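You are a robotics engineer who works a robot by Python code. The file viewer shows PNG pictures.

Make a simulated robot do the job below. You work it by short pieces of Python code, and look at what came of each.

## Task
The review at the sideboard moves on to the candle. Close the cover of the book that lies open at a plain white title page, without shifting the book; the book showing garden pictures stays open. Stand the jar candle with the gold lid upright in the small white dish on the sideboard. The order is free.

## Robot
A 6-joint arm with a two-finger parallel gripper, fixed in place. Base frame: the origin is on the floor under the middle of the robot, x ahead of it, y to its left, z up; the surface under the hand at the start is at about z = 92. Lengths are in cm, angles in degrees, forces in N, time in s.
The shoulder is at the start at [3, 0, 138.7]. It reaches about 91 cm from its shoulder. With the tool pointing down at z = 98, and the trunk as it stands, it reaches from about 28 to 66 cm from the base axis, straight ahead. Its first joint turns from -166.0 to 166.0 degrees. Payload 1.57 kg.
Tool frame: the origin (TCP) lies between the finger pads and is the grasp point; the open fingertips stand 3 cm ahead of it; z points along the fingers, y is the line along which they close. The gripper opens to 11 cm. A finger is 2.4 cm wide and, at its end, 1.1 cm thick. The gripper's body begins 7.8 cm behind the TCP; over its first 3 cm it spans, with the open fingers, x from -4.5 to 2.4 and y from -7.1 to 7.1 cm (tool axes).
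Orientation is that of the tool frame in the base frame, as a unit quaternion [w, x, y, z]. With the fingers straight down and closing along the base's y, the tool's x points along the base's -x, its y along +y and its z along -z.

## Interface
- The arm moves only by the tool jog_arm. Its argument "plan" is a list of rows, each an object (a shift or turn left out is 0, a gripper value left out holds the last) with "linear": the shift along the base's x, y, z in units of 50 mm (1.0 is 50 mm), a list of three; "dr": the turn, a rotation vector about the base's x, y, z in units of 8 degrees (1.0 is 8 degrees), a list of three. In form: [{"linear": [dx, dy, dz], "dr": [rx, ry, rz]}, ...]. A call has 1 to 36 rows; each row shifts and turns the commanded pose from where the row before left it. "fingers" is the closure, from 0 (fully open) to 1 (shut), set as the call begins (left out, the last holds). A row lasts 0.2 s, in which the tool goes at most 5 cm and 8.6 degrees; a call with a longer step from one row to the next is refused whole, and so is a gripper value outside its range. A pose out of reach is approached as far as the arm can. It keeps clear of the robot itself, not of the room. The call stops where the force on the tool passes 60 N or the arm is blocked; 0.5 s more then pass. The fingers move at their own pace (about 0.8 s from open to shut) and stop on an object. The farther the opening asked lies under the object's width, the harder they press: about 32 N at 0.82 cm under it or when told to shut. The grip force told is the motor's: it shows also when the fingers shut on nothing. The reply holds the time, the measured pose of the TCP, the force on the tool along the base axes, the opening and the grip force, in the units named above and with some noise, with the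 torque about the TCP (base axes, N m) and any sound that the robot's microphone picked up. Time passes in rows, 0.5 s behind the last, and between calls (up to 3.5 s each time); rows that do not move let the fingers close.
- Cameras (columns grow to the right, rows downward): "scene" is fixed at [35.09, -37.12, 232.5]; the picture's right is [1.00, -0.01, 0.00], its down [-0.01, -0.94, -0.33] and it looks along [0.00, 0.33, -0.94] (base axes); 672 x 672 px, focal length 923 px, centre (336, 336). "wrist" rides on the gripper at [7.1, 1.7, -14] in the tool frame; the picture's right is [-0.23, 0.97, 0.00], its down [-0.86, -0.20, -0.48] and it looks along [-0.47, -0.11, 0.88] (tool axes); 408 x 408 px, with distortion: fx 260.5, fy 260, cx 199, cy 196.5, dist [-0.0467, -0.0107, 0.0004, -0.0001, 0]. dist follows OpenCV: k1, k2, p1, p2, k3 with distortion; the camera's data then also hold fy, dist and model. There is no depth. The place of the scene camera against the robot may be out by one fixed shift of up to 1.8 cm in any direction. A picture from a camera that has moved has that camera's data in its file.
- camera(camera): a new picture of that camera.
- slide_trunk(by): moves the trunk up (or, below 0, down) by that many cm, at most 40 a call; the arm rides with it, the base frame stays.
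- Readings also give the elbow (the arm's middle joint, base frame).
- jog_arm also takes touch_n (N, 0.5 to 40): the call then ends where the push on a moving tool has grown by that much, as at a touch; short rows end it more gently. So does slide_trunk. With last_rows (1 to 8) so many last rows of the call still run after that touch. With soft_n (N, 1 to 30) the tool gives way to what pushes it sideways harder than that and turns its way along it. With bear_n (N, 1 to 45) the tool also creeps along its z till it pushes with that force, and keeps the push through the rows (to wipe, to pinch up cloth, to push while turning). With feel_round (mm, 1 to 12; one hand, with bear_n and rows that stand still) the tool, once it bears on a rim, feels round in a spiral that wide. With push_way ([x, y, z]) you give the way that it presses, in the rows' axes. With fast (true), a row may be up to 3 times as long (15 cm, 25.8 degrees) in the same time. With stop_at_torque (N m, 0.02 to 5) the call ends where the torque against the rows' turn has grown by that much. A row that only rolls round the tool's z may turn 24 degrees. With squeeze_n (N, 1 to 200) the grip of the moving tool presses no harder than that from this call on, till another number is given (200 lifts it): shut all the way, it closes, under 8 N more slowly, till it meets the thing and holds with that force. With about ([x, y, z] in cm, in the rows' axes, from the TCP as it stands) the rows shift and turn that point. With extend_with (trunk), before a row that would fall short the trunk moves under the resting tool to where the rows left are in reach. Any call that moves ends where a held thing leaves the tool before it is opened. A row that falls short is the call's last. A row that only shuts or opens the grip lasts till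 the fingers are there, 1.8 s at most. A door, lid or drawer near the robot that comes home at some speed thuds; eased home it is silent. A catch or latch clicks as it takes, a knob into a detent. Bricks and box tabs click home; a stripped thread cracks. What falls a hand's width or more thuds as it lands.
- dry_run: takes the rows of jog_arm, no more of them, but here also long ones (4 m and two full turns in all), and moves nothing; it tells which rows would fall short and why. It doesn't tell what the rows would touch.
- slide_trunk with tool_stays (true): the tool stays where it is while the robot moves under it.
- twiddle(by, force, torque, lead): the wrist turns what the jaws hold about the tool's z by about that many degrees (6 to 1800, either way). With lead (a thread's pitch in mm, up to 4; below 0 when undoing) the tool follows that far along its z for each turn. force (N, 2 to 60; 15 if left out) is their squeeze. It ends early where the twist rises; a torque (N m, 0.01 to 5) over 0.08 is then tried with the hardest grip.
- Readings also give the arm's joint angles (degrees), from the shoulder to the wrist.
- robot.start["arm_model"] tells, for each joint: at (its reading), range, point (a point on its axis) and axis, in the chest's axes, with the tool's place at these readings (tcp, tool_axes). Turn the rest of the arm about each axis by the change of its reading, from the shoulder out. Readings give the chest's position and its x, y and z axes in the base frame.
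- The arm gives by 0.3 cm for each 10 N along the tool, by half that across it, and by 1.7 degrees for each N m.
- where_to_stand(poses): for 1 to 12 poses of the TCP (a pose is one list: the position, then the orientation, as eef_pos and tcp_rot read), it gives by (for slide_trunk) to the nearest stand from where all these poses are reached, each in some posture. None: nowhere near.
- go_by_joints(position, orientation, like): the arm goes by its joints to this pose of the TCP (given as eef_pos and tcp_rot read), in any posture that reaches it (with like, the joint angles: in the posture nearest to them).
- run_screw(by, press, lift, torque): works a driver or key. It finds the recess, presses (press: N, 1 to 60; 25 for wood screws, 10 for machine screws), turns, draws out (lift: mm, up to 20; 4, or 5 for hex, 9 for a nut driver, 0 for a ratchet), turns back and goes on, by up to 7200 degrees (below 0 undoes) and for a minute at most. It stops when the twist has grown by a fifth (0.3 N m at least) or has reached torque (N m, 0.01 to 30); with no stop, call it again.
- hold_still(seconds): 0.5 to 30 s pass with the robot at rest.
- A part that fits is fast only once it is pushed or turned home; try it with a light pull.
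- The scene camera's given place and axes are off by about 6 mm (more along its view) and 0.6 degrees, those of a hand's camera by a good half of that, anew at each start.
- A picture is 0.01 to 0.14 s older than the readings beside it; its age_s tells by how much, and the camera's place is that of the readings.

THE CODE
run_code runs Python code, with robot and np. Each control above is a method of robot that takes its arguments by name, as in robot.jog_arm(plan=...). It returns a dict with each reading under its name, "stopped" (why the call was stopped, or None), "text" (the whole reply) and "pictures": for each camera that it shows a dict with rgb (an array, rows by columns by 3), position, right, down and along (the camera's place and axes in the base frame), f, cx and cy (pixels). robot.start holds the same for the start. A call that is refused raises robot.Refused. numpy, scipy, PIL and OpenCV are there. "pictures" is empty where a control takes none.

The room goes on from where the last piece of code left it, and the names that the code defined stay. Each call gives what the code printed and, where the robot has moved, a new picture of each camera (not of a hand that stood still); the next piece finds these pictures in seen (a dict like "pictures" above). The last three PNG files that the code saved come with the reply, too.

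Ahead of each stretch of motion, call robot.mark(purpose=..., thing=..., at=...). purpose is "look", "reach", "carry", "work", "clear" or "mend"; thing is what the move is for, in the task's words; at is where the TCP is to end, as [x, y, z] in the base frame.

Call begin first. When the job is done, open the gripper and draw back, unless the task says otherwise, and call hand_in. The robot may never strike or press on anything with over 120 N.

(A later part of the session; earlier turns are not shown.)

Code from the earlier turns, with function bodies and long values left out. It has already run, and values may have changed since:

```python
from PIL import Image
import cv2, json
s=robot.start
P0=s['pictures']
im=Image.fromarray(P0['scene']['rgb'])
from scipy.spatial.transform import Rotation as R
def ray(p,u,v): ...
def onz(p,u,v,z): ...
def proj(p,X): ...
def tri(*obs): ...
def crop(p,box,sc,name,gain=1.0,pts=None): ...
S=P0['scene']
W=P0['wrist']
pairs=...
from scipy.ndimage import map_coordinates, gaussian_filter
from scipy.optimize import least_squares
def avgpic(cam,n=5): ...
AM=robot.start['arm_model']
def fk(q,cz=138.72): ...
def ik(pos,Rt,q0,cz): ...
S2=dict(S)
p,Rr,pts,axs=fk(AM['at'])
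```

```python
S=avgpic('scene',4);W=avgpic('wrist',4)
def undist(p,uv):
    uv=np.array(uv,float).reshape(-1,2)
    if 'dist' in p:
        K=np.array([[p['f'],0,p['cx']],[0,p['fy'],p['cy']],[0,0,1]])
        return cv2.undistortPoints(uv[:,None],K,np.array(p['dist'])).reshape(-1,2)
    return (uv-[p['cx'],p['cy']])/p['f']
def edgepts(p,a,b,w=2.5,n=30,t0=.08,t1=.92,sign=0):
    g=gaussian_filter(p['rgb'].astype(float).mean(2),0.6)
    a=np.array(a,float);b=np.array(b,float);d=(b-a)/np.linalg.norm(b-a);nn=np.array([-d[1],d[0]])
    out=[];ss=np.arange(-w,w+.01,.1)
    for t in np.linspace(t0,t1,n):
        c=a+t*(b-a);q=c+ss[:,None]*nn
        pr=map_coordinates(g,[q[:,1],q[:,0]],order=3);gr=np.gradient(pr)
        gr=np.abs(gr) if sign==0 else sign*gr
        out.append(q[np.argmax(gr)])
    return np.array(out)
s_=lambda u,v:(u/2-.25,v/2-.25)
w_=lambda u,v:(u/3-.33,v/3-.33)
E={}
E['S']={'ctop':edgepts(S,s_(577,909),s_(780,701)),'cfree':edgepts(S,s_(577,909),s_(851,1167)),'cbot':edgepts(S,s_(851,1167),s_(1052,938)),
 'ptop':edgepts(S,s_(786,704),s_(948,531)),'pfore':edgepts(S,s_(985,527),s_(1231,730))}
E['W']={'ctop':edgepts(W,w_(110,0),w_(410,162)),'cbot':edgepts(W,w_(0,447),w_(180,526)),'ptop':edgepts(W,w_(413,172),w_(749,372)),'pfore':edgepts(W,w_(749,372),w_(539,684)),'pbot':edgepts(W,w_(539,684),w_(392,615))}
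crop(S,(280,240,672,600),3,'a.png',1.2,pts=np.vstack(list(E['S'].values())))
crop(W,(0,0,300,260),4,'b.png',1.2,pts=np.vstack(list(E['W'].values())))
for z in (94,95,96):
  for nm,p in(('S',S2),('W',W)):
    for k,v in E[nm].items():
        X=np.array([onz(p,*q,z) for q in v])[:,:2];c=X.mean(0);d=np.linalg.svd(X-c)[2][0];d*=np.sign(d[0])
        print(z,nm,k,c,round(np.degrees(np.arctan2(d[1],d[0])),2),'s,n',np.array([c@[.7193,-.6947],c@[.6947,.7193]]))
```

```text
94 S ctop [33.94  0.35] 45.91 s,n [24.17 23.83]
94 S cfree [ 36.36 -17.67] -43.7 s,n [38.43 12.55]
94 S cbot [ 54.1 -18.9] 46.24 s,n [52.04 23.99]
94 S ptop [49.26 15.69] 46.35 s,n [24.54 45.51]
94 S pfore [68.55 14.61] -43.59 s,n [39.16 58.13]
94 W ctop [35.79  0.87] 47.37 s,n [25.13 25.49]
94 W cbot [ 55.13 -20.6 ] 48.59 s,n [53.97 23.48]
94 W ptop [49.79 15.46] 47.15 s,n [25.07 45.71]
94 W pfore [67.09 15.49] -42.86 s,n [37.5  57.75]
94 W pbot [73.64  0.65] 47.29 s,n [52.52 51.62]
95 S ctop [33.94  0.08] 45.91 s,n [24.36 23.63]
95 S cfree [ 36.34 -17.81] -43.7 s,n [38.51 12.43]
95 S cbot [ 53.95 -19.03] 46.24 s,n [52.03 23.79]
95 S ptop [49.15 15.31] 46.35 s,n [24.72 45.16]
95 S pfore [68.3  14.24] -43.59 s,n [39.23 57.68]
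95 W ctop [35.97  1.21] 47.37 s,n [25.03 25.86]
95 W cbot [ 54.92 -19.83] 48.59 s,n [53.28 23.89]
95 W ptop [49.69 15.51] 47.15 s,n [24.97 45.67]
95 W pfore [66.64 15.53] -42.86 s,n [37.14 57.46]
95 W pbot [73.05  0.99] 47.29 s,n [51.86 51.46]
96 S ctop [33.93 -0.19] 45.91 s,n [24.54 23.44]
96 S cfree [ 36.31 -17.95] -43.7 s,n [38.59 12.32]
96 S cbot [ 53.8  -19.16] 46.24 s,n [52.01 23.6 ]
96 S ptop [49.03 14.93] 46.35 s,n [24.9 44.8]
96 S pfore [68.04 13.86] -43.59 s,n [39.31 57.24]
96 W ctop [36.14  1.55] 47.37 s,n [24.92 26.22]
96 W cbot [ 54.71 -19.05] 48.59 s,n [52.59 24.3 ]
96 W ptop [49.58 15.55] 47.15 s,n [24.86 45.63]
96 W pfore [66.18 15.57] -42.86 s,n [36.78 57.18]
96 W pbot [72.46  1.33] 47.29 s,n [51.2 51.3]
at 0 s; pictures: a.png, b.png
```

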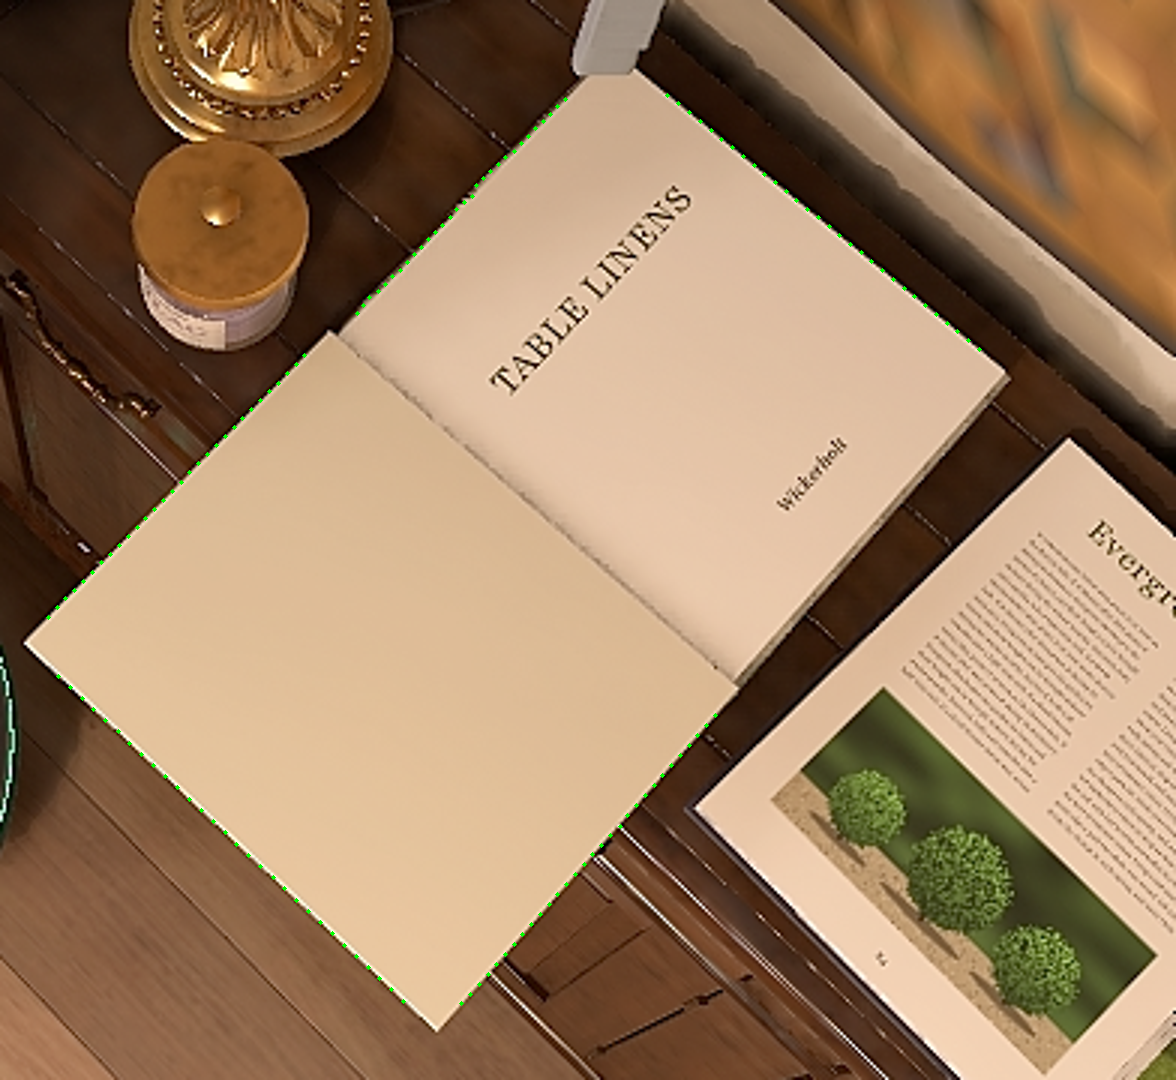

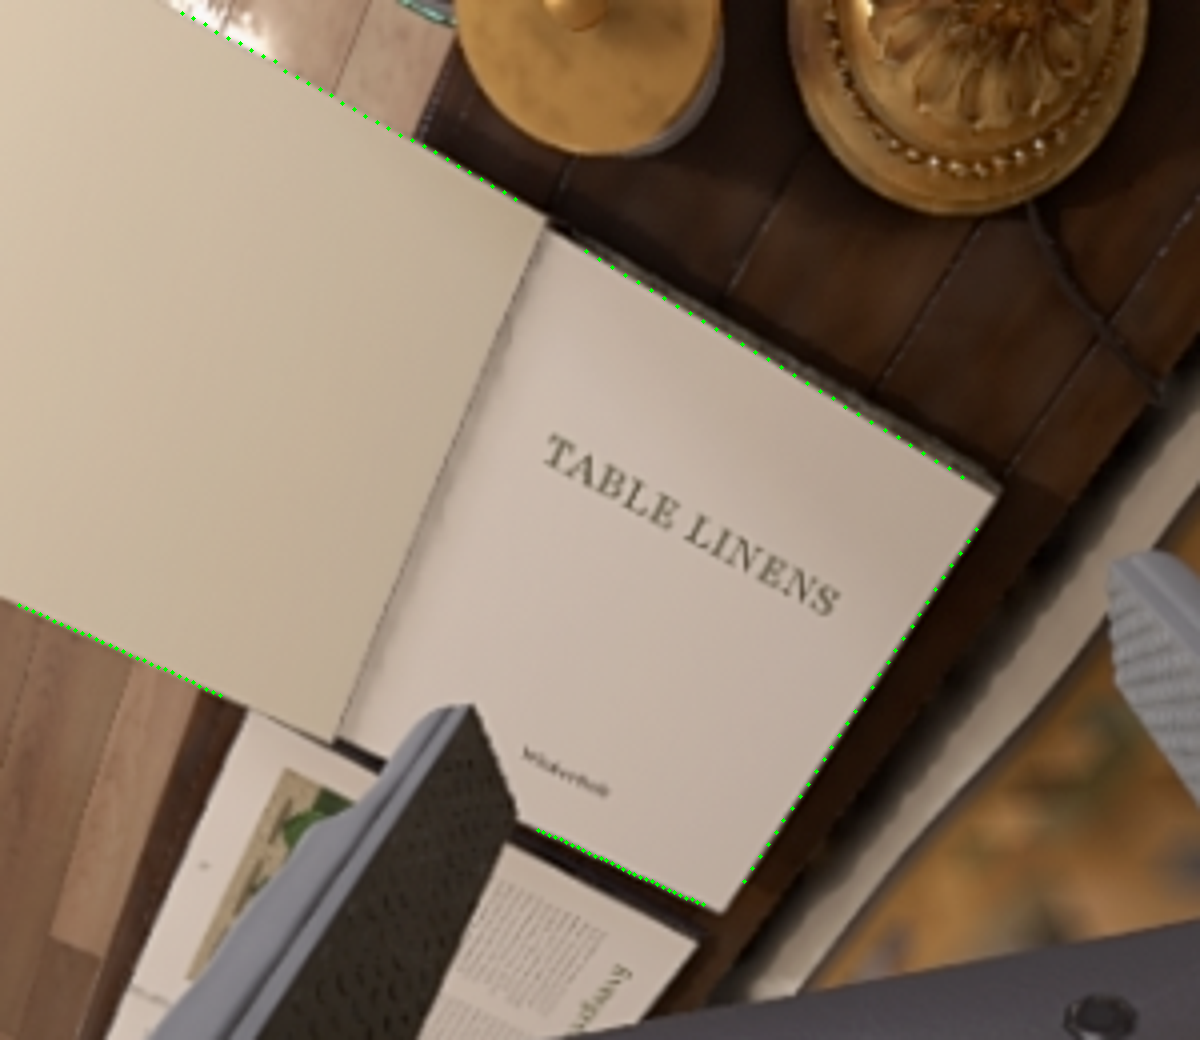

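```python
ang=np.radians(46.6);nv=np.array([np.cos(ang),np.sin(ang),0]);sv=np.array([np.sin(ang),-np.cos(ang),0]);zv=np.array([0,0,1.])
sn=lambda X:np.array([X@sv,X@nv,X[2]])
xyz=lambda s,n,z:s*sv+n*nv+z*zv
for k,(a,z) in {'floor corner':((142,90),0),'floor2':((270,218),0),'floor3':((495,418),0),'sb back1':((810,318),92),'sb back2':((935,435),92),'sb back3':((1340,778),92),'front1':((411,498),92),'front2':((680,800),92),'left':((680,280),92)}.items():
    print(k,sn(onz(S2,*s_(*a),z)))
print('W back',sn(onz(W,*w_(872,298),92)),sn(onz(W,*w_(535,750),92)))
for z in (100,105,110,115): print(z,'paint',sn(onz(S2,*s_(850,285),z)),sn(onz(S2,*s_(1344,692),z)),sn(onz(W,*w_(1185,0),z)),sn(onz(W,*w_(870,405),z)),sn(onz(W,*w_(600,745),z)))
for k,a in {'cover c1':(577,909),'cover c2':(851,1167),'hinge top':(780,701),'hinge bot':(1052,938),'fore':(1231,730)}.items(): print(k,sn(onz(S2,*s_(*a),95.4)))
def Rp(p):
    p=np.radians(p);z=nv*np.cos(p)-zv*np.sin(p);y=nv*np.sin(p)+zv*np.cos(p)
    return np.stack([np.cross(y,z),y,z],1)
def q2R(q): return R.from_quat([q[1],q[2],q[3],q[0]]).as_matrix()
def R2q(M): q=R.from_matrix(M).as_quat(); return [q[3],q[0],q[1],q[2]]
# arm clearance to shade / stem
def shade_d(X):
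    q=np.abs(np.stack([(X-[38.7,25.7,0])@sv,(X-[38.7,25.7,0])@nv],-1))
    hw=np.interp(X[...,2],[149.5,155,165,172],[11.8,9.3,6.8,6])
    d=np.concatenate([q-hw[...,None],np.maximum(148-X[...,2],X[...,2]-172)[...,None]],-1)
    return np.linalg.norm(np.maximum(d,0),axis=-1)
def stem_d(X): return np.linalg.norm(X[...,:2]-[38.7,25.7],axis=-1)-np.interp(X[...,2],[95,97,102,104],[7.6,6,2.5,1.5])
def armclear(q,cz):
    p,Rr,pts,axs=fk(q,cz);t=np.linspace(0,1,10)[:,None]
    Xs=[(pts[1]+(pts[3]-pts[1])*t,5),(pts[3]+axs[3]*(t-.5)*5,6.8),(pts[3]+(pts[4]-pts[3])*t,5),(pts[4]+(pts[5]-pts[4])*t,3.6),(pts[5]+axs[5]*(t-.5)*4,5)]
    return min((shade_d(X)-r).min() for X,r in Xs),min((stem_d(X)-r).min() for X,r in Xs),pts
print('start',armclear(AM['at'],138.72)[:2])
for cz in (118,110,104):
  for s0 in (33,38):
    print('cz',cz,'s',s0);q=[55,10,0,115,-90,100,0]
    for th,p in [(0,20),(20,35),(45,55),(70,72),(90,85),(120,90),(150,90),(175,90)]:
        r=23 if th<130 else 23-(th-130)/45*6
        X=xyz(s0,35.3-r*np.cos(np.radians(th)),97+23*np.sin(np.radians(th)))
        q,e=ik(X,Rp(p),q,cz);c=armclear(q,cz)
        print(th,X,q.round(),round(e,2),np.array(c[:2]),'elbow',c[2][3],'wrist',c[2][5])
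```

```text
floor corner [-126.42   68.7    -0.  ]
floor2 [-96.12  66.56   0.  ]
floor3 [-49.28  65.82   0.  ]
sb back1 [ 3.   63.48 92.  ]
sb back2 [18.14 62.27 92.  ]
sb back3 [60.99 61.08 92.  ]
front1 [-10.09  28.13  92.  ]
front2 [24.   24.29 92.  ]
left [-7.77 58.6  92.  ]
W back [17.73 61.85 92.  ] [60.48 60.79 92.  ]
100 paint [  6.02  64.16 100.  ] [ 56.55  63.08 100.  ] [ -0.96  63.26 100.  ] [ 22.72  62.59 100.  ] [ 51.49  61.84 100.  ]
105 paint [  7.66  61.59 105.  ] [ 56.28  60.54 105.  ] [  1.5   60.97 105.  ] [ 22.45  60.38 105.  ] [ 47.89  59.72 105.  ]
110 paint [  9.31  59.01 110.  ] [ 56.02  58.01 110.  ] [  3.96  58.69 110.  ] [ 22.18  58.17 110.  ] [ 44.3   57.59 110.  ]
115 paint [ 10.95  56.44 115.  ] [ 55.75  55.47 115.  ] [  6.43  56.4  115.  ] [ 21.91  55.96 115.  ] [ 40.71  55.47 115.  ]
cover c1 [24.7  12.11 95.4 ]
cover c2 [52.17 11.95 95.4 ]
hinge top [24.91 34.8  95.4 ]
hinge bot [52.29 34.72 95.4 ]
fore [52.2  56.89 95.4 ]
start (np.float64(-0.9703153993636211), np.float64(8.361925137032284))
cz 118 s 33
0 [ 32.43 -13.74  97.  ] [  66.   51.    0.  128.   43.   84. -113.] 0.0 [35.41 37.49] elbow [ 14.91 -26.3  136.9 ] wrist [ 16.74 -30.33 105.31]
20 [ 33.38 -12.73 104.87] [ 58.  25.   0. 135.  43.  73. -89.] 0.0 [26.85 37.49] elbow [ 12.39 -15.29 147.48] wrist [ 19.7  -27.19 118.8 ]
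45 [ 37.06  -8.84 113.26] [ 38.   3.   0. 130.  29.  62. -41.] 0.0 [22.78 32.03] elbow [  7.19  -3.25 152.1 ] wrist [ 27.48 -18.97 133.17]
70 [ 42.83  -2.74 118.61] [ 13.   3.   0. 112.   1.  66.   3.] 0.0 [12.11 25.92] elbow [  8.31  -1.26 152.08] wrist [ 37.67  -8.2  141.72]
90 [ 48.23   2.97 120.  ] [ -2.  15.   0.  92. -20.  82.  21.] 0.0 [ 4.42 17.76] elbow [ 15.46   0.41 150.18] wrist [ 46.78   1.44 144.21]
120 [ 56.13  11.33 116.92] [-12.  35.   0.  67. -28.  94.  27.] 0.0 [-0.32 12.54] elbow [ 25.07   4.7  144.11] wrist [ 56.13  11.33 141.22]
150 [ 60.33  15.77 108.5 ] [-15.  48.   0.  58. -26.  88.  33.] 0.0 [4.18 9.01] elbow [ 30.01   7.43 138.15] wrist [ 60.33  15.77 132.8 ]
175 [59.87 15.28 99.  ] [-15.  53.   0.  67. -20.  71.  39.] 0.0 [6.33 9.09] elbow [ 31.54   7.67 135.83] wrist [ 59.87  15.28 123.3 ]
cz 118 s 38
0 [ 36.06 -17.17  97.  ] [  63.   52.    0.  119.   42.   87. -107.] 0.0 [34.69 37.49] elbow [ 16.46 -26.16 136.04] wrist [ 20.37 -33.76 105.31]
20 [ 37.01 -16.16 104.87] [ 56.  30.   0. 126.  42.  75. -84.] 0.0 [26.76 37.49] elbow [ 14.14 -16.78 146.03] wrist [ 23.34 -30.63 118.8 ]
45 [ 40.69 -12.28 113.26] [ 39.  10.   0. 121.  27.  65. -41.] 0.0 [22.05 31.62] elbow [ 10.51  -5.99 151.15] wrist [ 31.11 -22.4  133.17]
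70 [ 46.46  -6.18 118.61] [ 17.  10.   0. 104.  -0.  70.  -1.] 0.0 [15.69 28.41] elbow [ 12.15  -2.78 151.16] wrist [ 41.3  -11.63 141.72]
90 [ 51.86  -0.46 120.  ] [  2.  21.   0.  83. -21.  86.  15.] 0.0 [ 6.96 21.83] elbow [ 18.85  -0.67 148.65] wrist [ 50.41  -2.   144.21]
120 [ 59.77   7.89 116.92] [ -8.  41.   0.  55. -31. 100.  20.] 0.0 [ 0.9  14.22] elbow [ 28.17   3.5  141.35] wrist [ 59.77   7.89 141.22]
150 [ 63.96  12.33 108.5 ] [-11.  55.   0.  44. -29.  96.  26.] 0.0 [ 7.15 10.1 ] elbow [ 32.74   6.02 134.44] wrist [ 63.96  12.33 132.8 ]
175 [63.5  11.84 99.  ] [-11.  59.   0.  55. -22.  78.  32.] 0.0 [9.1  9.83] elbow [ 33.61   5.99 132.77] wrist [ 63.5   11.84 123.3 ]
cz 110 s 33
0 [ 32.43 -13.74  97.  ] [  66.   36.    0.  132.   38.   89. -105.] 0.0 [33.12 37.49] elbow [ 12.56 -21.12 135.56] wrist [ 16.74 -30.33 105.31]
20 [ 33.38 -12.73 104.87] [ 58.  12.   0. 133.  34.  82. -78.] 0.0 [25.44 35.4 ] elbow [  8.68  -9.25 142.76] wrist [ 19.7  -27.19 118.8 ]
45 [ 37.06  -8.84 113.26] [ 38.  -4.   0. 122.  18.  76. -34.] 0.0 [22.22 32.97] elbow [  3.91  -0.71 144.49] wrist [ 27.48 -18.97 133.17]
70 [ 42.83  -2.74 118.61] [ 13.   0.   0. 101.  -8.  83.   2.] 0.0 [12.12 25.94] elbow [  6.73  -0.88 144.3 ] wrist [ 37.67  -8.2  141.72]
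90 [ 48.23   2.97 120.  ] [ -2.  14.   0.  79. -27. 100.  14.] 0.0 [ 4.93 17.91] elbow [ 14.95   0.39 142.37] wrist [ 46.78   1.44 144.21]
120 [ 56.13  11.33 116.92] [-12.  35.   0.  51. -38. 114.  18.] 0.0 [ 4.09 12.59] elbow [ 25.39   4.77 135.83] wrist [ 56.13  11.33 141.22]
150 [ 60.33  15.77 108.5 ] [-15.  47.   0.  46. -33. 106.  25.] 0.0 [9.17 9.16] elbow [ 29.64   7.33 130.67] wrist [ 60.33  15.77 132.8 ]
175 [59.87 15.28 99.  ] [-15.  48.   0.  62. -24.  84.  34.] 0.0 [11.88  9.27] elbow [ 29.85   7.21 130.45] wrist [ 59.87  15.28 123.3 ]
cz 110 s 38
0 [ 36.06 -17.17  97.  ] [  63.   39.    0.  122.   38.   92. -100.] 0.0 [33.05 37.49] elbow [ 14.23 -21.84 134.25] wrist [ 20.37 -33.76 105.31]
20 [ 37.01 -16.16 104.87] [ 56.  18.   0. 123.  34.  83. -74.] 0.0 [26.05 36.12] elbow [ 10.89 -11.89 141.42] wrist [ 23.34 -30.63 118.8 ]
45 [ 40.69 -12.28 113.26] [ 39.   4.   0. 113.  17.  78. -34.] 0.0 [21.89 31.99] elbow [  7.65  -3.71 143.99] wrist [ 31.11 -22.4  133.17]
70 [ 46.46  -6.18 118.61] [17.  8.  0. 92. -8. 86. -3.] 0.0 [15.72 29.07] elbow [ 10.83  -2.38 143.53] wrist [ 41.3  -11.63 141.72]
90 [ 51.86  -0.46 120.  ] [  2.  21.   0.  69. -29. 105.   8.] 0.0 [ 7.58 22.03] elbow [ 18.73  -0.67 140.71] wrist [ 50.41  -2.   144.21]
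120 [ 59.77   7.89 116.92] [ -8.  45.   0.  34. -44. 126.   7.] 0.0 [ 6.59 13.37] elbow [ 29.63   3.7  131.63] wrist [ 59.77   7.89 141.22]
150 [ 63.96  12.33 108.5 ] [-11.  60.   0.  21. -43. 123.  12.] 0.0 [14.04  9.5 ] elbow [ 33.91   6.25 124.02] wrist [ 63.96  12.33 132.8 ]
175 [63.5  11.84 99.  ] [-11.  54.   0.  49. -27.  91.  27.] 0.0 [14.83 10.45] elbow [ 32.42   5.76 127.1 ] wrist [ 63.5   11.84 123.3 ]
cz 104 s 33
0 [ 32.43 -13.74  97.  ] [  66.   26.    0.  133.  -89.  265. -221.] 0.0 [32.01 37.49] elbow [ 10.48 -16.51 133.37] wrist [ 16.74 -30.33 105.31]
20 [ 33.38 -12.73 104.87] [  58.    5.    0.  129.  -99.  269. -197.] 0.0 [25.46 34.17] elbow [  6.34  -5.43 137.92] wrist [ 19.7  -27.19 118.8 ]
45 [ 37.06  -8.84 113.26] [  38.   -7.    0.  113. -118.  272. -159.] 0.0 [23.68 33.45] elbow [  2.62   0.29 138.51] wrist [ 27.48 -18.97 133.17]
70 [ 42.83  -2.74 118.61] [  13.    0.    0.   90. -135.  263. -122.] 0.0 [11.73 26.02] elbow [  6.81  -0.9  138.29] wrist [ 37.67  -8.2  141.72]
90 [ 48.23   2.97 120.  ] [  -2.   16.    0.   66. -138.  244.  -95.] 0.0 [ 4.44 17.53] elbow [ 15.98   0.42 135.98] wrist [ 46.78   1.44 144.21]
120 [ 56.13  11.33 116.92] [ -12.   42.    0.   27. -124.  218.  -69.] 0.0 [ 5.8  12.24] elbow [ 28.27   5.39 126.88] wrist [ 56.13  11.33 141.22]
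150 [ 60.33  15.77 108.5 ] [ -15.   53.    0.   24. -133.  230.  -74.] 0.0 [11.85  9.06] elbow [ 31.39   7.81 121.99] wrist [ 60.33  15.77 132.8 ]
175 [59.87 15.28 99.  ] [ -15.   46.    0.   55. -151.  265.  -93.] 0.0 [15.81  9.44] elbow [ 29.13   7.02 125.42] wrist [ 59.87  15.28 123.3 ]
cz 104 s 38
0 [ 36.06 -17.17  97.  ] [ 63.  30.   0. 123.  35.  97. -94.] 0.0 [32.45 37.49] elbow [ 12.3  -18.08 131.89] wrist [ 20.37 -33.76 105.31]
20 [ 37.01 -16.16 104.87] [ 56.  12.   0. 119.  28.  91. -68.] 0.0 [26.45 34.9 ] elbow [  8.8   -8.74 136.88] wrist [ 23.34 -30.63 118.8 ]
45 [ 40.69 -12.28 113.26] [ 39.   1.   0. 104.  10.  89. -31.] 0.0 [23.37 32.24] elbow [  6.48  -2.78 138.22] wrist [ 31.11 -22.4  133.17]
70 [ 46.46  -6.18 118.61] [ 17.   8.   0.  81. -15. 100.  -5.] 0.0 [15.78 28.96] elbow [ 11.05  -2.45 137.47] wrist [ 41.3  -11.63 141.72]
90 [ 51.86  -0.46 120.  ] [  2.  24.   0.  54. -39. 123.  -1.] 0.0 [ 8.67 21.85] elbow [ 20.26  -0.73 133.88] wrist [ 50.41  -2.   144.21]
120 [ 59.77   7.89 116.92] [ -8.  51.   0.  13. -65. 154. -14.] 1.59 [10.61 12.36] elbow [ 31.56   3.97 122.96] wrist [ 57.96   7.64 140.49]
150 [ 63.96  12.33 108.5 ] [-11.  59.   0.  13. -51. 136.   4.] 1.72 [15.85  9.64] elbow [ 33.62   6.19 118.66] wrist [ 61.93  11.92 132.2 ]
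175 [63.5  11.84 99.  ] [-11.  79.   0. -14. -64. 153. -10.] 0.0 [23.28  8.51] elbow [ 36.76   6.61 106.72] wrist [ 63.5   11.84 123.3 ]
at 0 s; pictures: none, as the robot has not moved
```

```python
last=robot.start
def cur(): return np.array(last['eef_pos'],float),q2R(last['tcp_rot'])
def rows(poses,start=None):
    p,Rm=start or cur();out=[]
    for p2,R2 in poses:
        out.append({'linear':[float(x) for x in (p2-p)/5],'dr':[float(x) for x in np.degrees(R.from_matrix(R2@Rm.T).as_rotvec())/8]});p,Rm=p2,R2
    return out
def rmax(pl): return len(pl),max(np.linalg.norm(r['linear'])*5 for r in pl),max(np.linalg.norm(r['dr'])*8 for r in pl)
sm=lambda t:(lambda u:u*u*(3-2*u))(np.clip(t,0,1))
T1=xyz(37,7.5,126.3)
q0=np.array(AM['at']);q1,e=ik(T1,Rp(20),[63,39,0,122,38,92,-100],138.72);print(q1,e)
poses=[];N=22
off=cur()[0]-fk(q0)[0]
for t in np.linspace(0,1,N+1)[1:]:
    f=np.full(7,sm((t-.2)/.8));f[0]=sm(t)
    q=q0+(q1-q0)*f;p,Rr,pts,_=fk(q);poses.append((p+off*(1-t),Rr))
    cam=p+Rr@[7.1,1.7,-14]
    print(round(t,2),p,np.array(armclear(q,138.72)[:2]),'cam',cam,round(float(shade_d(cam)),1))
pl=rows(poses);print(rmax(pl));print(robot.dry_run(plan=pl)['text'])
```

```text
[  69.95   39.11    0.    120.53   29.66   95.79 -100.54] 1.4300389399637376e-08
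0.05 [ 52.    15.41 129.2 ] [-0.61  8.74] cam [ 44.92  17.17 143.2 ] 4.8
0.09 [ 52.4  14.1 129.2] [0.41 9.82] cam [ 45.36  16.05 143.2 ] 4.8
0.14 [ 52.95  12.01 129.2 ] [ 2.04 11.54] cam [ 46.    14.26 143.2 ] 5.0
0.18 [ 53.54   9.2  129.2 ] [ 4.2  13.74] cam [ 46.73  11.83 143.2 ] 6.0
0.23 [ 53.93   5.81 129.12] [ 6.81 15.84] cam [ 47.36   8.83 143.15] 7.8
0.27 [ 53.59   2.21 128.67] [ 9.71 18.13] cam [ 47.5    5.36 142.89] 10.0
0.32 [ 52.51  -1.36 127.91] [12.55 19.63] cam [ 47.08   1.58 142.43] 12.2
0.36 [ 50.79  -4.7  126.96] [14.97 21.4 ] cam [ 46.07  -2.34 141.84] 14.6
0.41 [ 48.59  -7.62 125.97] [16.75 23.42] cam [ 44.49  -6.22 141.15] 17.5
0.45 [ 46.09 -10.04 125.05] [18.77 25.64] cam [ 42.43  -9.92 140.4 ] 20.7
0.5 [ 43.53 -11.9  124.3 ] [20.96 27.99] cam [ 39.95 -13.31 139.62] 23.9
0.55 [ 41.09 -13.28 123.8 ] [23.27 30.41] cam [ 37.17 -16.28 138.8 ] 27.0
0.59 [ 38.94 -14.27 123.57] [25.6  32.82] cam [ 34.23 -18.77 137.96] 30.0
0.64 [ 37.15 -15.05 123.6 ] [26.43 35.15] cam [ 31.27 -20.73 137.11] 32.6
0.68 [ 35.74 -15.73 123.85] [27.12 37.31] cam [ 28.42 -22.18 136.26] 35.0
0.73 [ 34.66 -16.42 124.24] [27.54 37.49] cam [ 25.8  -23.17 135.44] 37.0
0.77 [ 33.84 -17.18 124.72] [27.74 37.49] cam [ 23.52 -23.77 134.69] 38.7
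0.82 [ 33.21 -17.96 125.21] [27.74 37.49] cam [ 21.63 -24.09 134.02] 40.0
0.86 [ 32.72 -18.73 125.65] [27.74 37.49] cam [ 20.15 -24.22 133.46] 41.0
0.91 [ 32.35 -19.37 125.99] [27.74 37.49] cam [ 19.09 -24.25 133.04] 41.6
0.95 [ 32.12 -19.81 126.22] [27.74 37.49] cam [ 18.46 -24.24 132.78] 42.0
1.0 [ 32.04 -19.97 126.3 ] [27.74 37.49] cam [ 18.24 -24.23 132.69] 42.2
(22, np.float64(3.868779668975477), np.float64(7.865078974737146))
every row is in reach
at 0 s; pictures: scene, wrist
```

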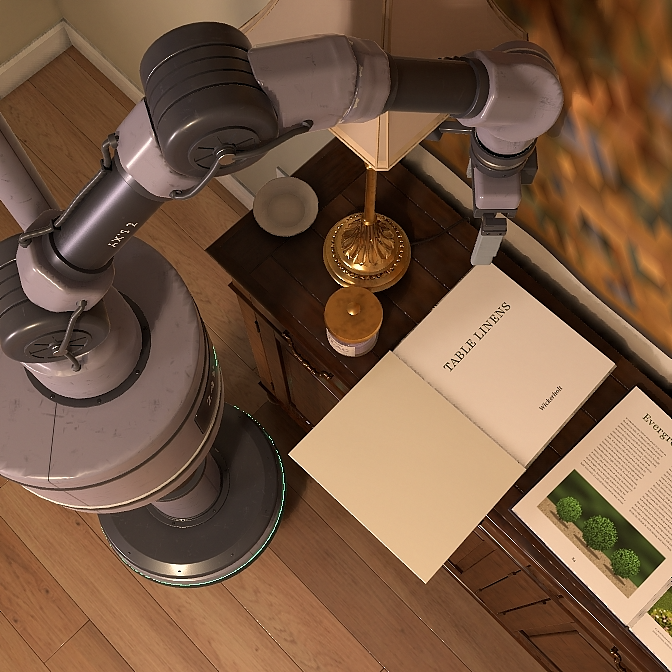

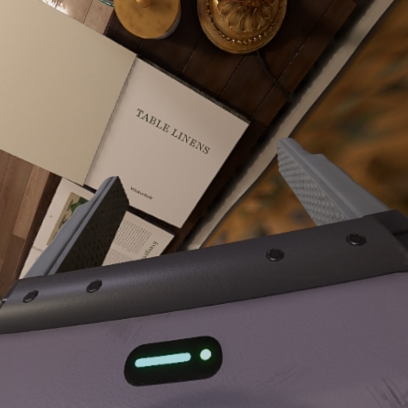

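```python
robot.mark(purpose='reach',thing='cover of the book open at the title page',at=[float(x) for x in T1])
last=robot.jog_arm(plan=pl,fingers=0.455);print(last['text'])
S1=avgpic('scene',4);W1=avgpic('wrist',4);st1=cur()
crop(S1,(0,0,672,672),2,'a.png',1.3);crop(W1,(0,0,408,408),3,'b.png',1.3)
```

```text
time_s: 4.8
eef_pos: [32.06, -19.96, 126.14]
tcp_rot: [0.213, 0.304, 0.76, 0.533]
wrist_force: [0.6, -0.4, -0.5]
moment: [0.02, 0.01, -0.02]
width: 5.99
grip_force: 0.1
joint angles: [70.0, 39.2, 0.0, 120.7, 29.9, 95.7, -100.8]
elbow: [11.29, -22.95, 162.86]
joints allow a turn about the tool's z of: [270.0, -70.0]
trunk travel left (down, up): [-38.0, 21.0]
chest position: [0.07, -0.01, 138.72]
chest axes: [[1.0, 0.0, 0.0002], [0.0, 1.0, 0.0], [-0.0002, 0.0, 1.0]]
at 5 s; pictures: scene, wrist, a.png, b.png
```

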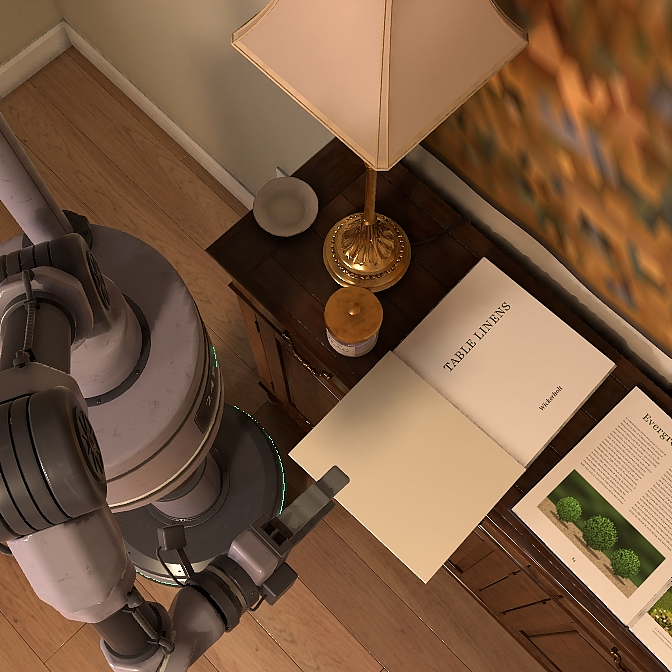

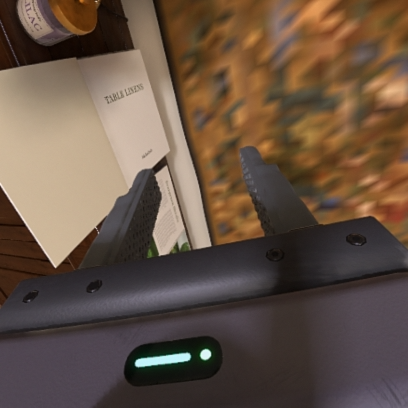

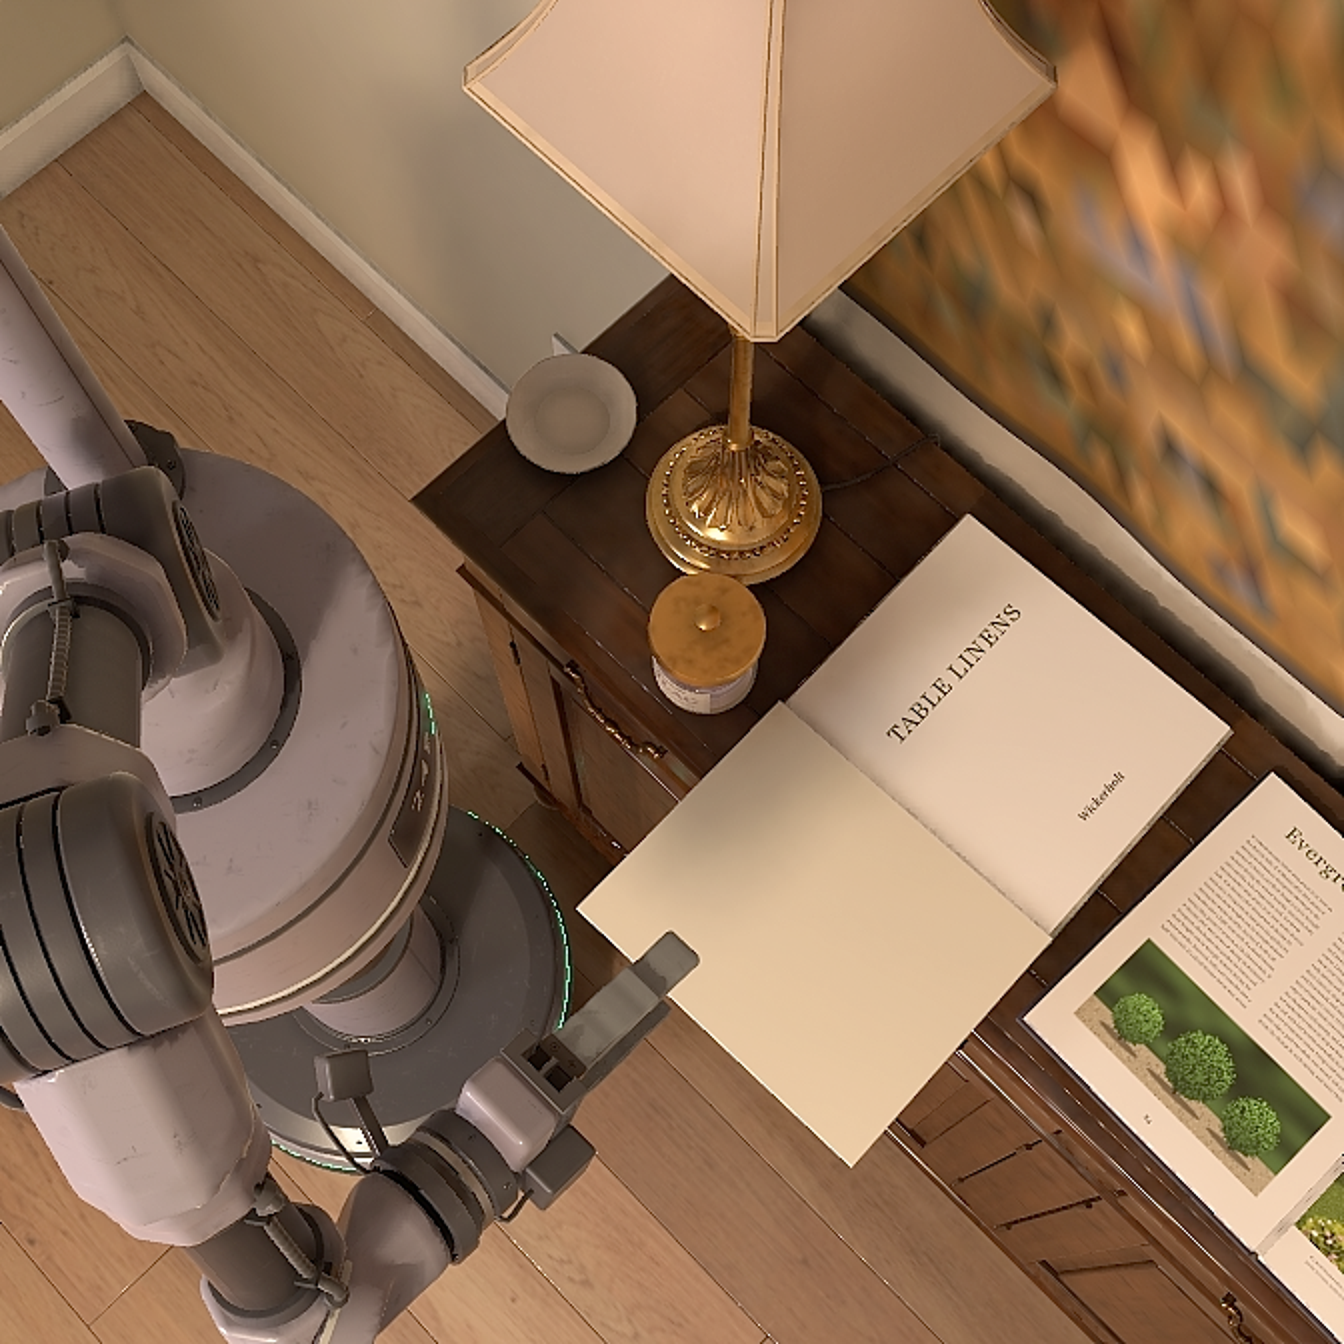

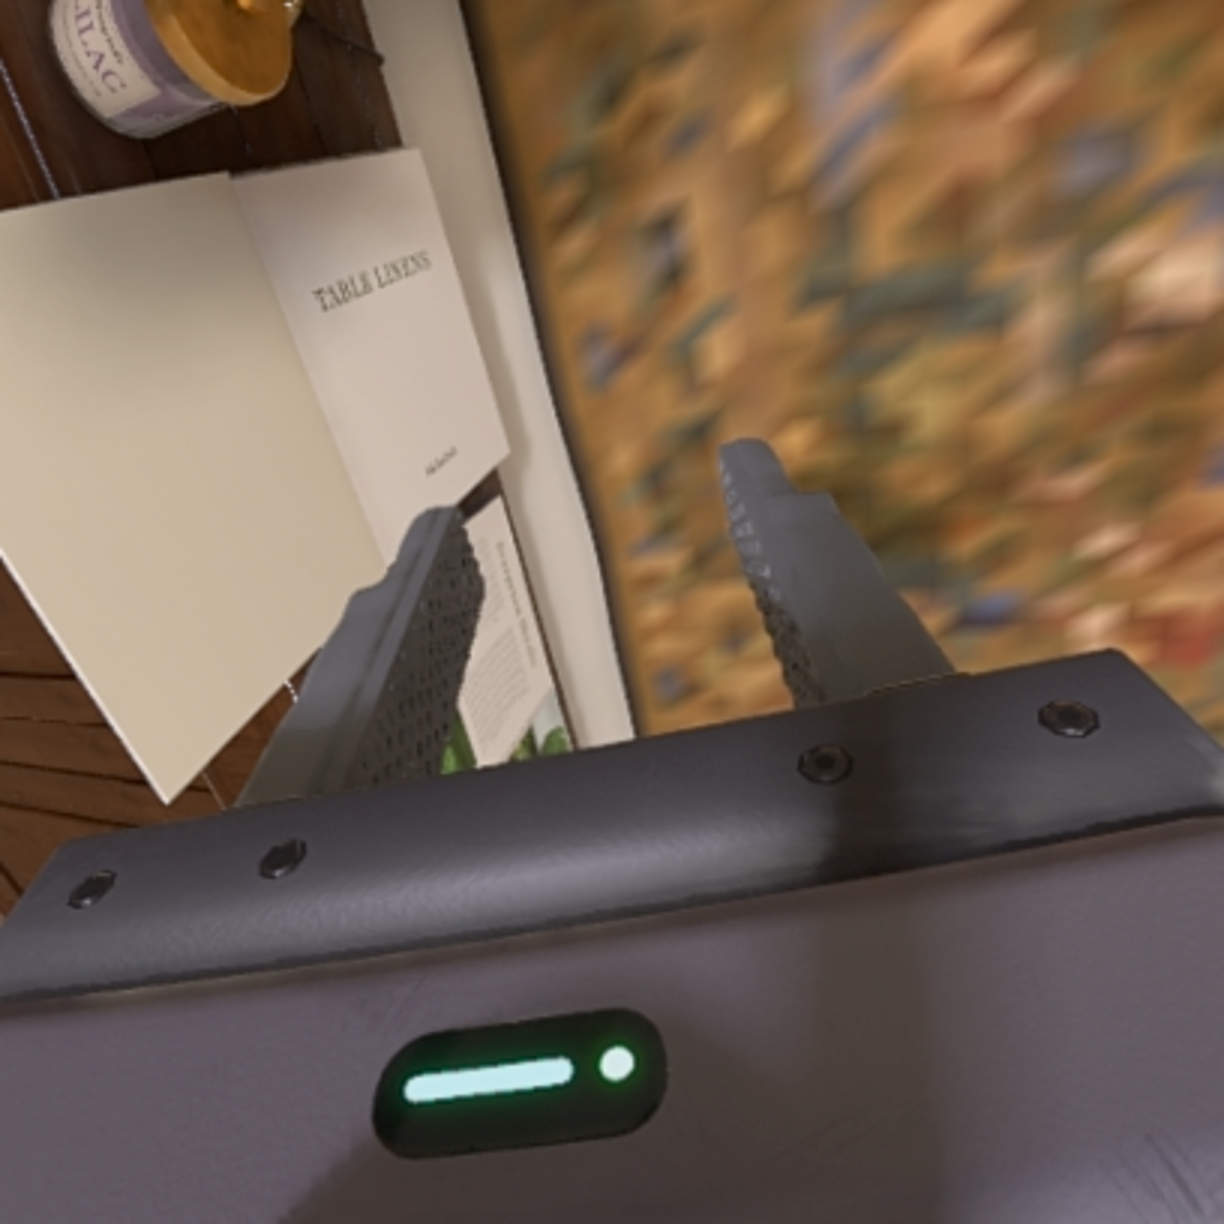

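```python
st0=(np.array(robot.start['eef_pos']),q2R(robot.start['tcp_rot']))
views={'S':(S1,None),'W0':(W,st0),'W1':(W1,st1)}
obs={
 'ht':{'S':s_(780,701),'W0':w_(410,162),'W1':w_(228,171)},
 'hb':{'S':s_(1052,938),'W0':w_(250,556)},
 'ft':{'S':s_(968,514),'W0':w_(749,372),'W1':w_(417,149)},
 'fb':{'S':s_(1230,728),'W0':w_(539,684),'W1':w_(509,452)},
 'c2':{'S':s_(852,1164),'W1':w_(168,800)},
 'gc':{'S':s_(1273,772),'W0':w_(523,706),'W1':w_(500,495)},
 'cord':{'S':s_(937,436),'W0':w_(873,294),'W1':w_(382,58)},
 'W':{'S':s_(1101,796),'W0':w_(423,580),'W1':w_(441,461)},
 'knob':{'S':s_(707,617),'W0':w_(430,0)},
}
known=[(st0[0]+st0[1]@[0,-6.6,2.9],s_(962,529)),(st1[0]+st1[1]@[0,3.8,3.0],s_(686,944))]
def corr(name,x):
    p,st=views[name];q=dict(p)
    if st is None: dt,dr=x[0:3],x[3:6]
    else: dt,dr=st[1]@x[6:9],st[1]@x[9:12]
    Rr=R.from_rotvec(np.radians(dr)).as_matrix();q['position']=p['position']+dt
    for k in('right','down','along'):q[k]=Rr@p[k]
    return q
def bundle():
    keys=list(obs);X0=[tri(*[(views[v][0],*uv) for v,uv in obs[k].items()])[0] for k in keys]
    def f(x):
        C={v:corr(v,x) for v in views};X=dict(zip(keys,x[12:].reshape(-1,3)));r=[x[0:3]/1.2,x[3:6]/.5,x[6:9]/.25,x[9:12]/.3]
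        for k in keys:
            for v,uv in obs[k].items(): r.append((proj(C[v],X[k])[0]-uv)/.6)
        for Xk,uv in known: r.append((proj(C['S'],Xk)[0]-uv)/1.2)
        r.append([(X['ft'][2]-X['fb'][2])/.05,(X['ht'][2]-X['hb'][2])/.05,(X['W'][2]-X['fb'][2])/.05,(X['ht'][2]-X['ft'][2]-.1)/.2])
        return np.concatenate(r)
    r=least_squares(f,np.r_[np.zeros(12),np.ravel(X0)],loss='soft_l1')
    print('cam',r.x[:12],'rms',np.sqrt(np.mean(r.fun**2)),np.abs(r.fun).max())
    X=dict(zip(keys,r.x[12:].reshape(-1,3)))
    for k in keys: print(k,X[k],sn(X[k]))
    return r.x[:12],X
cx,X=bundle();C={v:corr(v,cx) for v in views}
for n in (59,60,61,62,63,64):
    def onn(p,u,v):
        o,d=ray(p,u,v);return sn(o+d*(n-o@nv)/(d@nv))
    print(n,onn(C['W1'],*w_(528,290)),onn(C['W0'],*w_(770,540)),onn(C['S'],*s_(1130,540)))
for z in (146,148,150): print(z,[sn(onz(C['S'],*s_(*a),z)) for a in [(463,88),(752,340),(777,340),(1056,88)]])
crop(W1,(0,0,140,100),8,'a.png',1.3)
```

```text
cam [ 0.13 -0.24 -1.56  0.47  0.53  0.89  0.07  0.1   0.1  -0.38 -0.1  -0.02] rms 0.6770826925544479 2.6319660038478787
ht [41.92  8.36 96.34] [24.72 34.88 96.34]
hb [61.67 -9.98 96.33] [51.67 35.12 96.33]
ft [57.17 24.23 96.13] [24.89 56.89 96.13]
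fb [76.3   6.28 96.14] [51.12 56.99 96.14]
c2 [ 46.5  -26.28  97.11] [51.84 12.85 97.11]
gc [80.18  3.7  93.16] [55.71 57.78 93.16]
cord [55.31 33.29 91.97] [17.32 62.19 91.97]
W [66.09  0.86 96.15] [47.43 46.03 96.15]
knob [ 36.43  12.55 103.1 ] [ 17.85  34.15 103.1 ]
59 [ 37.49  59.   101.27] [ 29.72  59.   108.8 ] [ 36.84  59.   106.16]
60 [ 37.61  60.   100.78] [ 30.33  60.   106.59] [ 36.61  60.   104.15]
61 [ 37.73  61.   100.29] [ 30.94  61.   104.37] [ 36.37  61.   102.13]
62 [37.86 62.   99.8 ] [ 31.54  62.   102.16] [ 36.14  62.   100.12]
63 [37.98 63.   99.31] [32.15 63.   99.94] [35.91 63.   98.1 ]
64 [38.1  64.   98.82] [32.76 64.   97.72] [35.68 64.   96.09]
146 [array([ -2.3 ,  35.11, 146.  ]), array([ 20.  ,  34.53, 146.  ]), array([ 20.95,  35.43, 146.  ]), array([ 21.42,  57.51, 146.  ])]
148 [array([ -1.03,  34.21, 148.  ]), array([ 20.74,  33.65, 148.  ]), array([ 21.66,  34.52, 148.  ]), array([ 22.12,  56.08, 148.  ])]
150 [array([  0.23,  33.32, 150.  ]), array([ 21.47,  32.76, 150.  ]), array([ 22.37,  33.62, 150.  ]), array([ 22.82,  54.66, 150.  ])]
at 5 s; pictures: a.png
```

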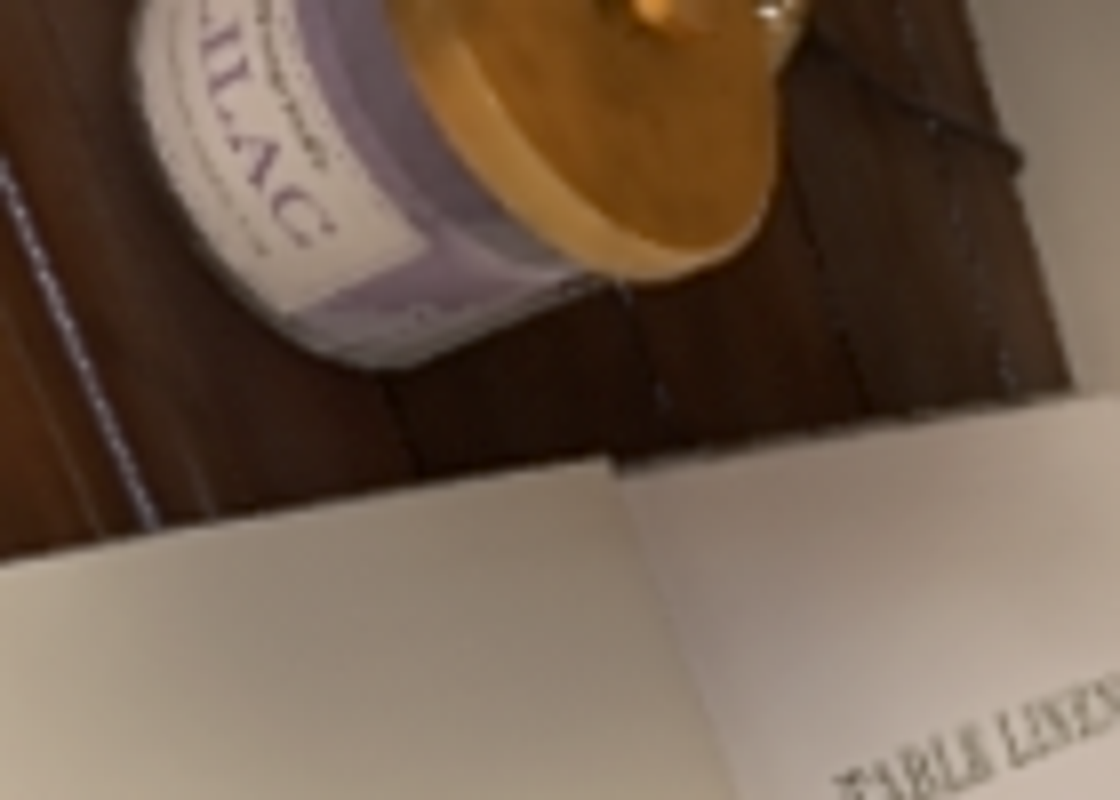

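```python
ang=np.radians(46.9);nv=np.array([np.cos(ang),np.sin(ang),0]);sv=np.array([np.sin(ang),-np.cos(ang),0])
for z in (92,93,94,95,96): print(z,'dish',onz(C['S'],*s_(571,412.5),z),'lamp',onz(C['S'],*s_(734,502),z))
def shade_d(X):
    q=np.abs(np.stack([(X-[38.5,26.3,0])@sv,(X-[38.5,26.3,0])@nv],-1))
    hw=np.interp(X[...,2],[149,155,165,172],[11.8,9.3,6.8,6])
    d=np.concatenate([q-hw[...,None],np.maximum(146.5-X[...,2],X[...,2]-172)[...,None]],-1)
    return np.linalg.norm(np.maximum(d,0),axis=-1)
def stem_d(X): return np.linalg.norm(X[...,:2]-[38.5,26.3],axis=-1)-np.interp(X[...,2],[95,97,102,104],[7.6,6,2.5,1.5])
def Rg(psi,p):
    psi,p=np.radians([psi,p]);d=np.array([np.cos(psi),np.sin(psi),0]);z=d*np.cos(p)-zv*np.sin(p);x=d*np.sin(p)+zv*np.cos(p)
    return np.stack([x,np.cross(z,x),z],1)
for cz in (110.7,):
  for p in (35,45,55):
    for psi in (80,90,105):
      for nm,T in(('candle',[36.4,12.5,97]),('dish',[25,34.5,98]),('dish hi',[25,34.5,104])):
        q,e=ik(np.array(T),Rg(psi,p),[0,10,0,130,20,70,0],cz);c=armclear(q,cz)
        print(p,psi,nm,q.round(),round(e,2),np.array(c[:2]),'elbow',c[2][3],'wrist',c[2][5])
print(robot.where_to_stand(poses=[[36.4,12.5,97]+R2q(Rg(95,45)),[25,34.5,98]+R2q(Rg(88,45)),list(xyz(37,54.5,101))+R2q(Rp(90)),list(xyz(37,45,116))+R2q(Rp(88))])['text'])
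```

```text
92 dish [24.91 35.37 92.  ] lamp [38.58 27.13 92.  ]
93 dish [24.98 34.85 93.  ] lamp [38.56 26.67 93.  ]
94 dish [25.05 34.32 94.  ] lamp [38.53 26.2  94.  ]
95 dish [25.13 33.8  95.  ] lamp [38.51 25.74 95.  ]
96 dish [25.2  33.28 96.  ] lamp [38.49 25.27 96.  ]
35 80 candle [ 13.  25.   0. 138.  57.  68.   2.] 0.0 [14.72 24.7 ] elbow [ 20.5   -4.15 140.16] wrist [ 32.94  -7.1  110.94]
35 80 dish [-39.  18.   0. 151. 118.  55.  -4.] 0.0 [11.22 12.18] elbow [ 13.86   8.72 142.27] wrist [ 21.54  14.9  111.94]
35 80 dish hi [-39.   4.   0. 149. 107.  44.  17.] 0.0 [14.97 11.97] elbow [  7.93   3.96 144.63] wrist [ 21.54  14.9  117.94]
35 90 candle [ 13.  28.   0. 131.  45.  73.   3.] 0.0 [14.12 24.  ] elbow [ 21.98  -4.21 139.21] wrist [ 36.4   -7.41 110.94]
35 90 dish [-34.  20.   0. 146.  99.  56.   1.] 0.0 [10.3   9.52] elbow [ 15.55   8.32 141.75] wrist [ 25.    14.59 111.94]
35 90 dish hi [-34.   8.   0. 144.  87.  51.  21.] 0.0 [13.47  9.38] elbow [  9.92   4.58 144.2 ] wrist [ 25.    14.59 117.94]
35 105 candle [ 10.  33.   0. 121.  29.  82.   2.] 0.0 [13.04 22.51] elbow [ 24.3   -3.72 137.6 ] wrist [ 41.55  -6.73 110.94]
35 105 dish [-29.  24.   0. 137.  74.  61.   7.] 0.0 [8.85 5.4 ] elbow [ 17.99   8.43 140.62] wrist [ 30.15  15.27 111.94]
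35 105 dish hi [-29.  14.   0. 135.  64.  63.  22.] 0.0 [11.13  5.33] elbow [ 13.16   5.71 143.18] wrist [ 30.15  15.27 117.94]
45 80 candle [  8.  19.   0. 137.  55.  57.  16.] 0.0 [14.83 23.65] elbow [ 17.71  -2.14 141.85] wrist [ 33.42  -4.42 114.18]
45 80 dish [-43.  13.   0. 146. 113.  35.  17.] 0.0 [12.64 10.19] elbow [ 11.1    7.48 143.4 ] wrist [ 22.02  17.58 115.18]
45 80 dish hi [-43.   2.   0. 143.  89.  30.  47.] 0.0 [14.85 10.24] elbow [  6.36   3.1  144.91] wrist [ 22.02  17.58 121.18]
45 90 candle [  8.  22.   0. 131.  43.  63.  16.] 0.0 [14.07 23.45] elbow [ 19.33  -2.29 141.02] wrist [ 36.4   -4.68 114.18]
45 90 dish [-38.  15.   0. 142.  93.  40.  22.] 0.0 [11.8   7.73] elbow [ 12.66   7.6  142.95] wrist [ 25.    17.32 115.18]
45 90 dish hi [-38.   5.   0. 139.  73.  39.  46.] 0.0 [13.34  7.85] elbow [  8.     3.93 144.62] wrist [ 25.    17.32 121.18]
45 105 candle [  6.  27.   0. 122.  29.  72.  13.] 0.0 [12.8  22.37] elbow [ 21.72  -2.03 139.62] wrist [ 40.85  -4.1  114.18]
45 105 dish [-34.  19.   0. 135.  68.  50.  25.] 0.0 [10.45  3.89] elbow [ 15.1    8.19 141.96] wrist [ 29.45  17.9  115.18]
45 105 dish hi [-34.  10.   0. 132.  55.  53.  41.] 0.0 [10.86  4.01] elbow [ 10.88   5.33 143.87] wrist [ 29.45  17.9  121.18]
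55 80 candle [  2.  15.   0. 136.  47.  48.  34.] 0.0 [15.11 20.08] elbow [ 15.47  -0.5  142.87] wrist [ 33.98  -1.23 116.91]
55 80 dish [-47.  11.   0. 140.  88.  21.  53.] 0.0 [11.79  8.64] elbow [  9.78   7.19 143.77] wrist [ 22.58  20.77 117.91]
55 80 dish hi [-47.   2.   0. 136.  52.  25.  89.] 0.0 [13.81  9.45] elbow [  6.12   3.3  144.91] wrist [ 22.58  20.77 123.91]
55 90 candle [  2.  18.   0. 131.  38.  54.  31.] 0.0 [14.26 19.94] elbow [ 17.02  -0.61 142.23] wrist [ 36.4   -1.44 116.91]
55 90 dish [-43.  12.   0. 137.  72.  29.  53.] 0.0 [10.97  6.59] elbow [ 11.02   7.49 143.42] wrist [ 25.    20.56 117.91]
55 90 dish hi [-43.   4.   0. 133.  49.  35.  76.] 0.0 [12.56  7.13] elbow [  7.33   4.04 144.7 ] wrist [ 25.    20.56 123.91]
55 105 candle [  1.  22.   0. 124.  26.  63.  24.] 0.0 [12.93 19.38] elbow [ 19.27  -0.43 141.13] wrist [ 40.01  -0.96 116.91]
55 105 dish [-39.  16.   0. 131.  55.  41.  48.] 0.0 [9.65 3.3 ] elbow [ 13.07   8.27 142.66] wrist [ 28.61  21.04 117.91]
55 105 dish hi [-39.   8.   0. 128.  40.  48.  62.] 0.0 [10.39  3.63] elbow [  9.56   5.39 144.15] wrist [ 28.61  21.04 123.91]
by: -10.0
at 5 s; pictures: scene, wrist
```

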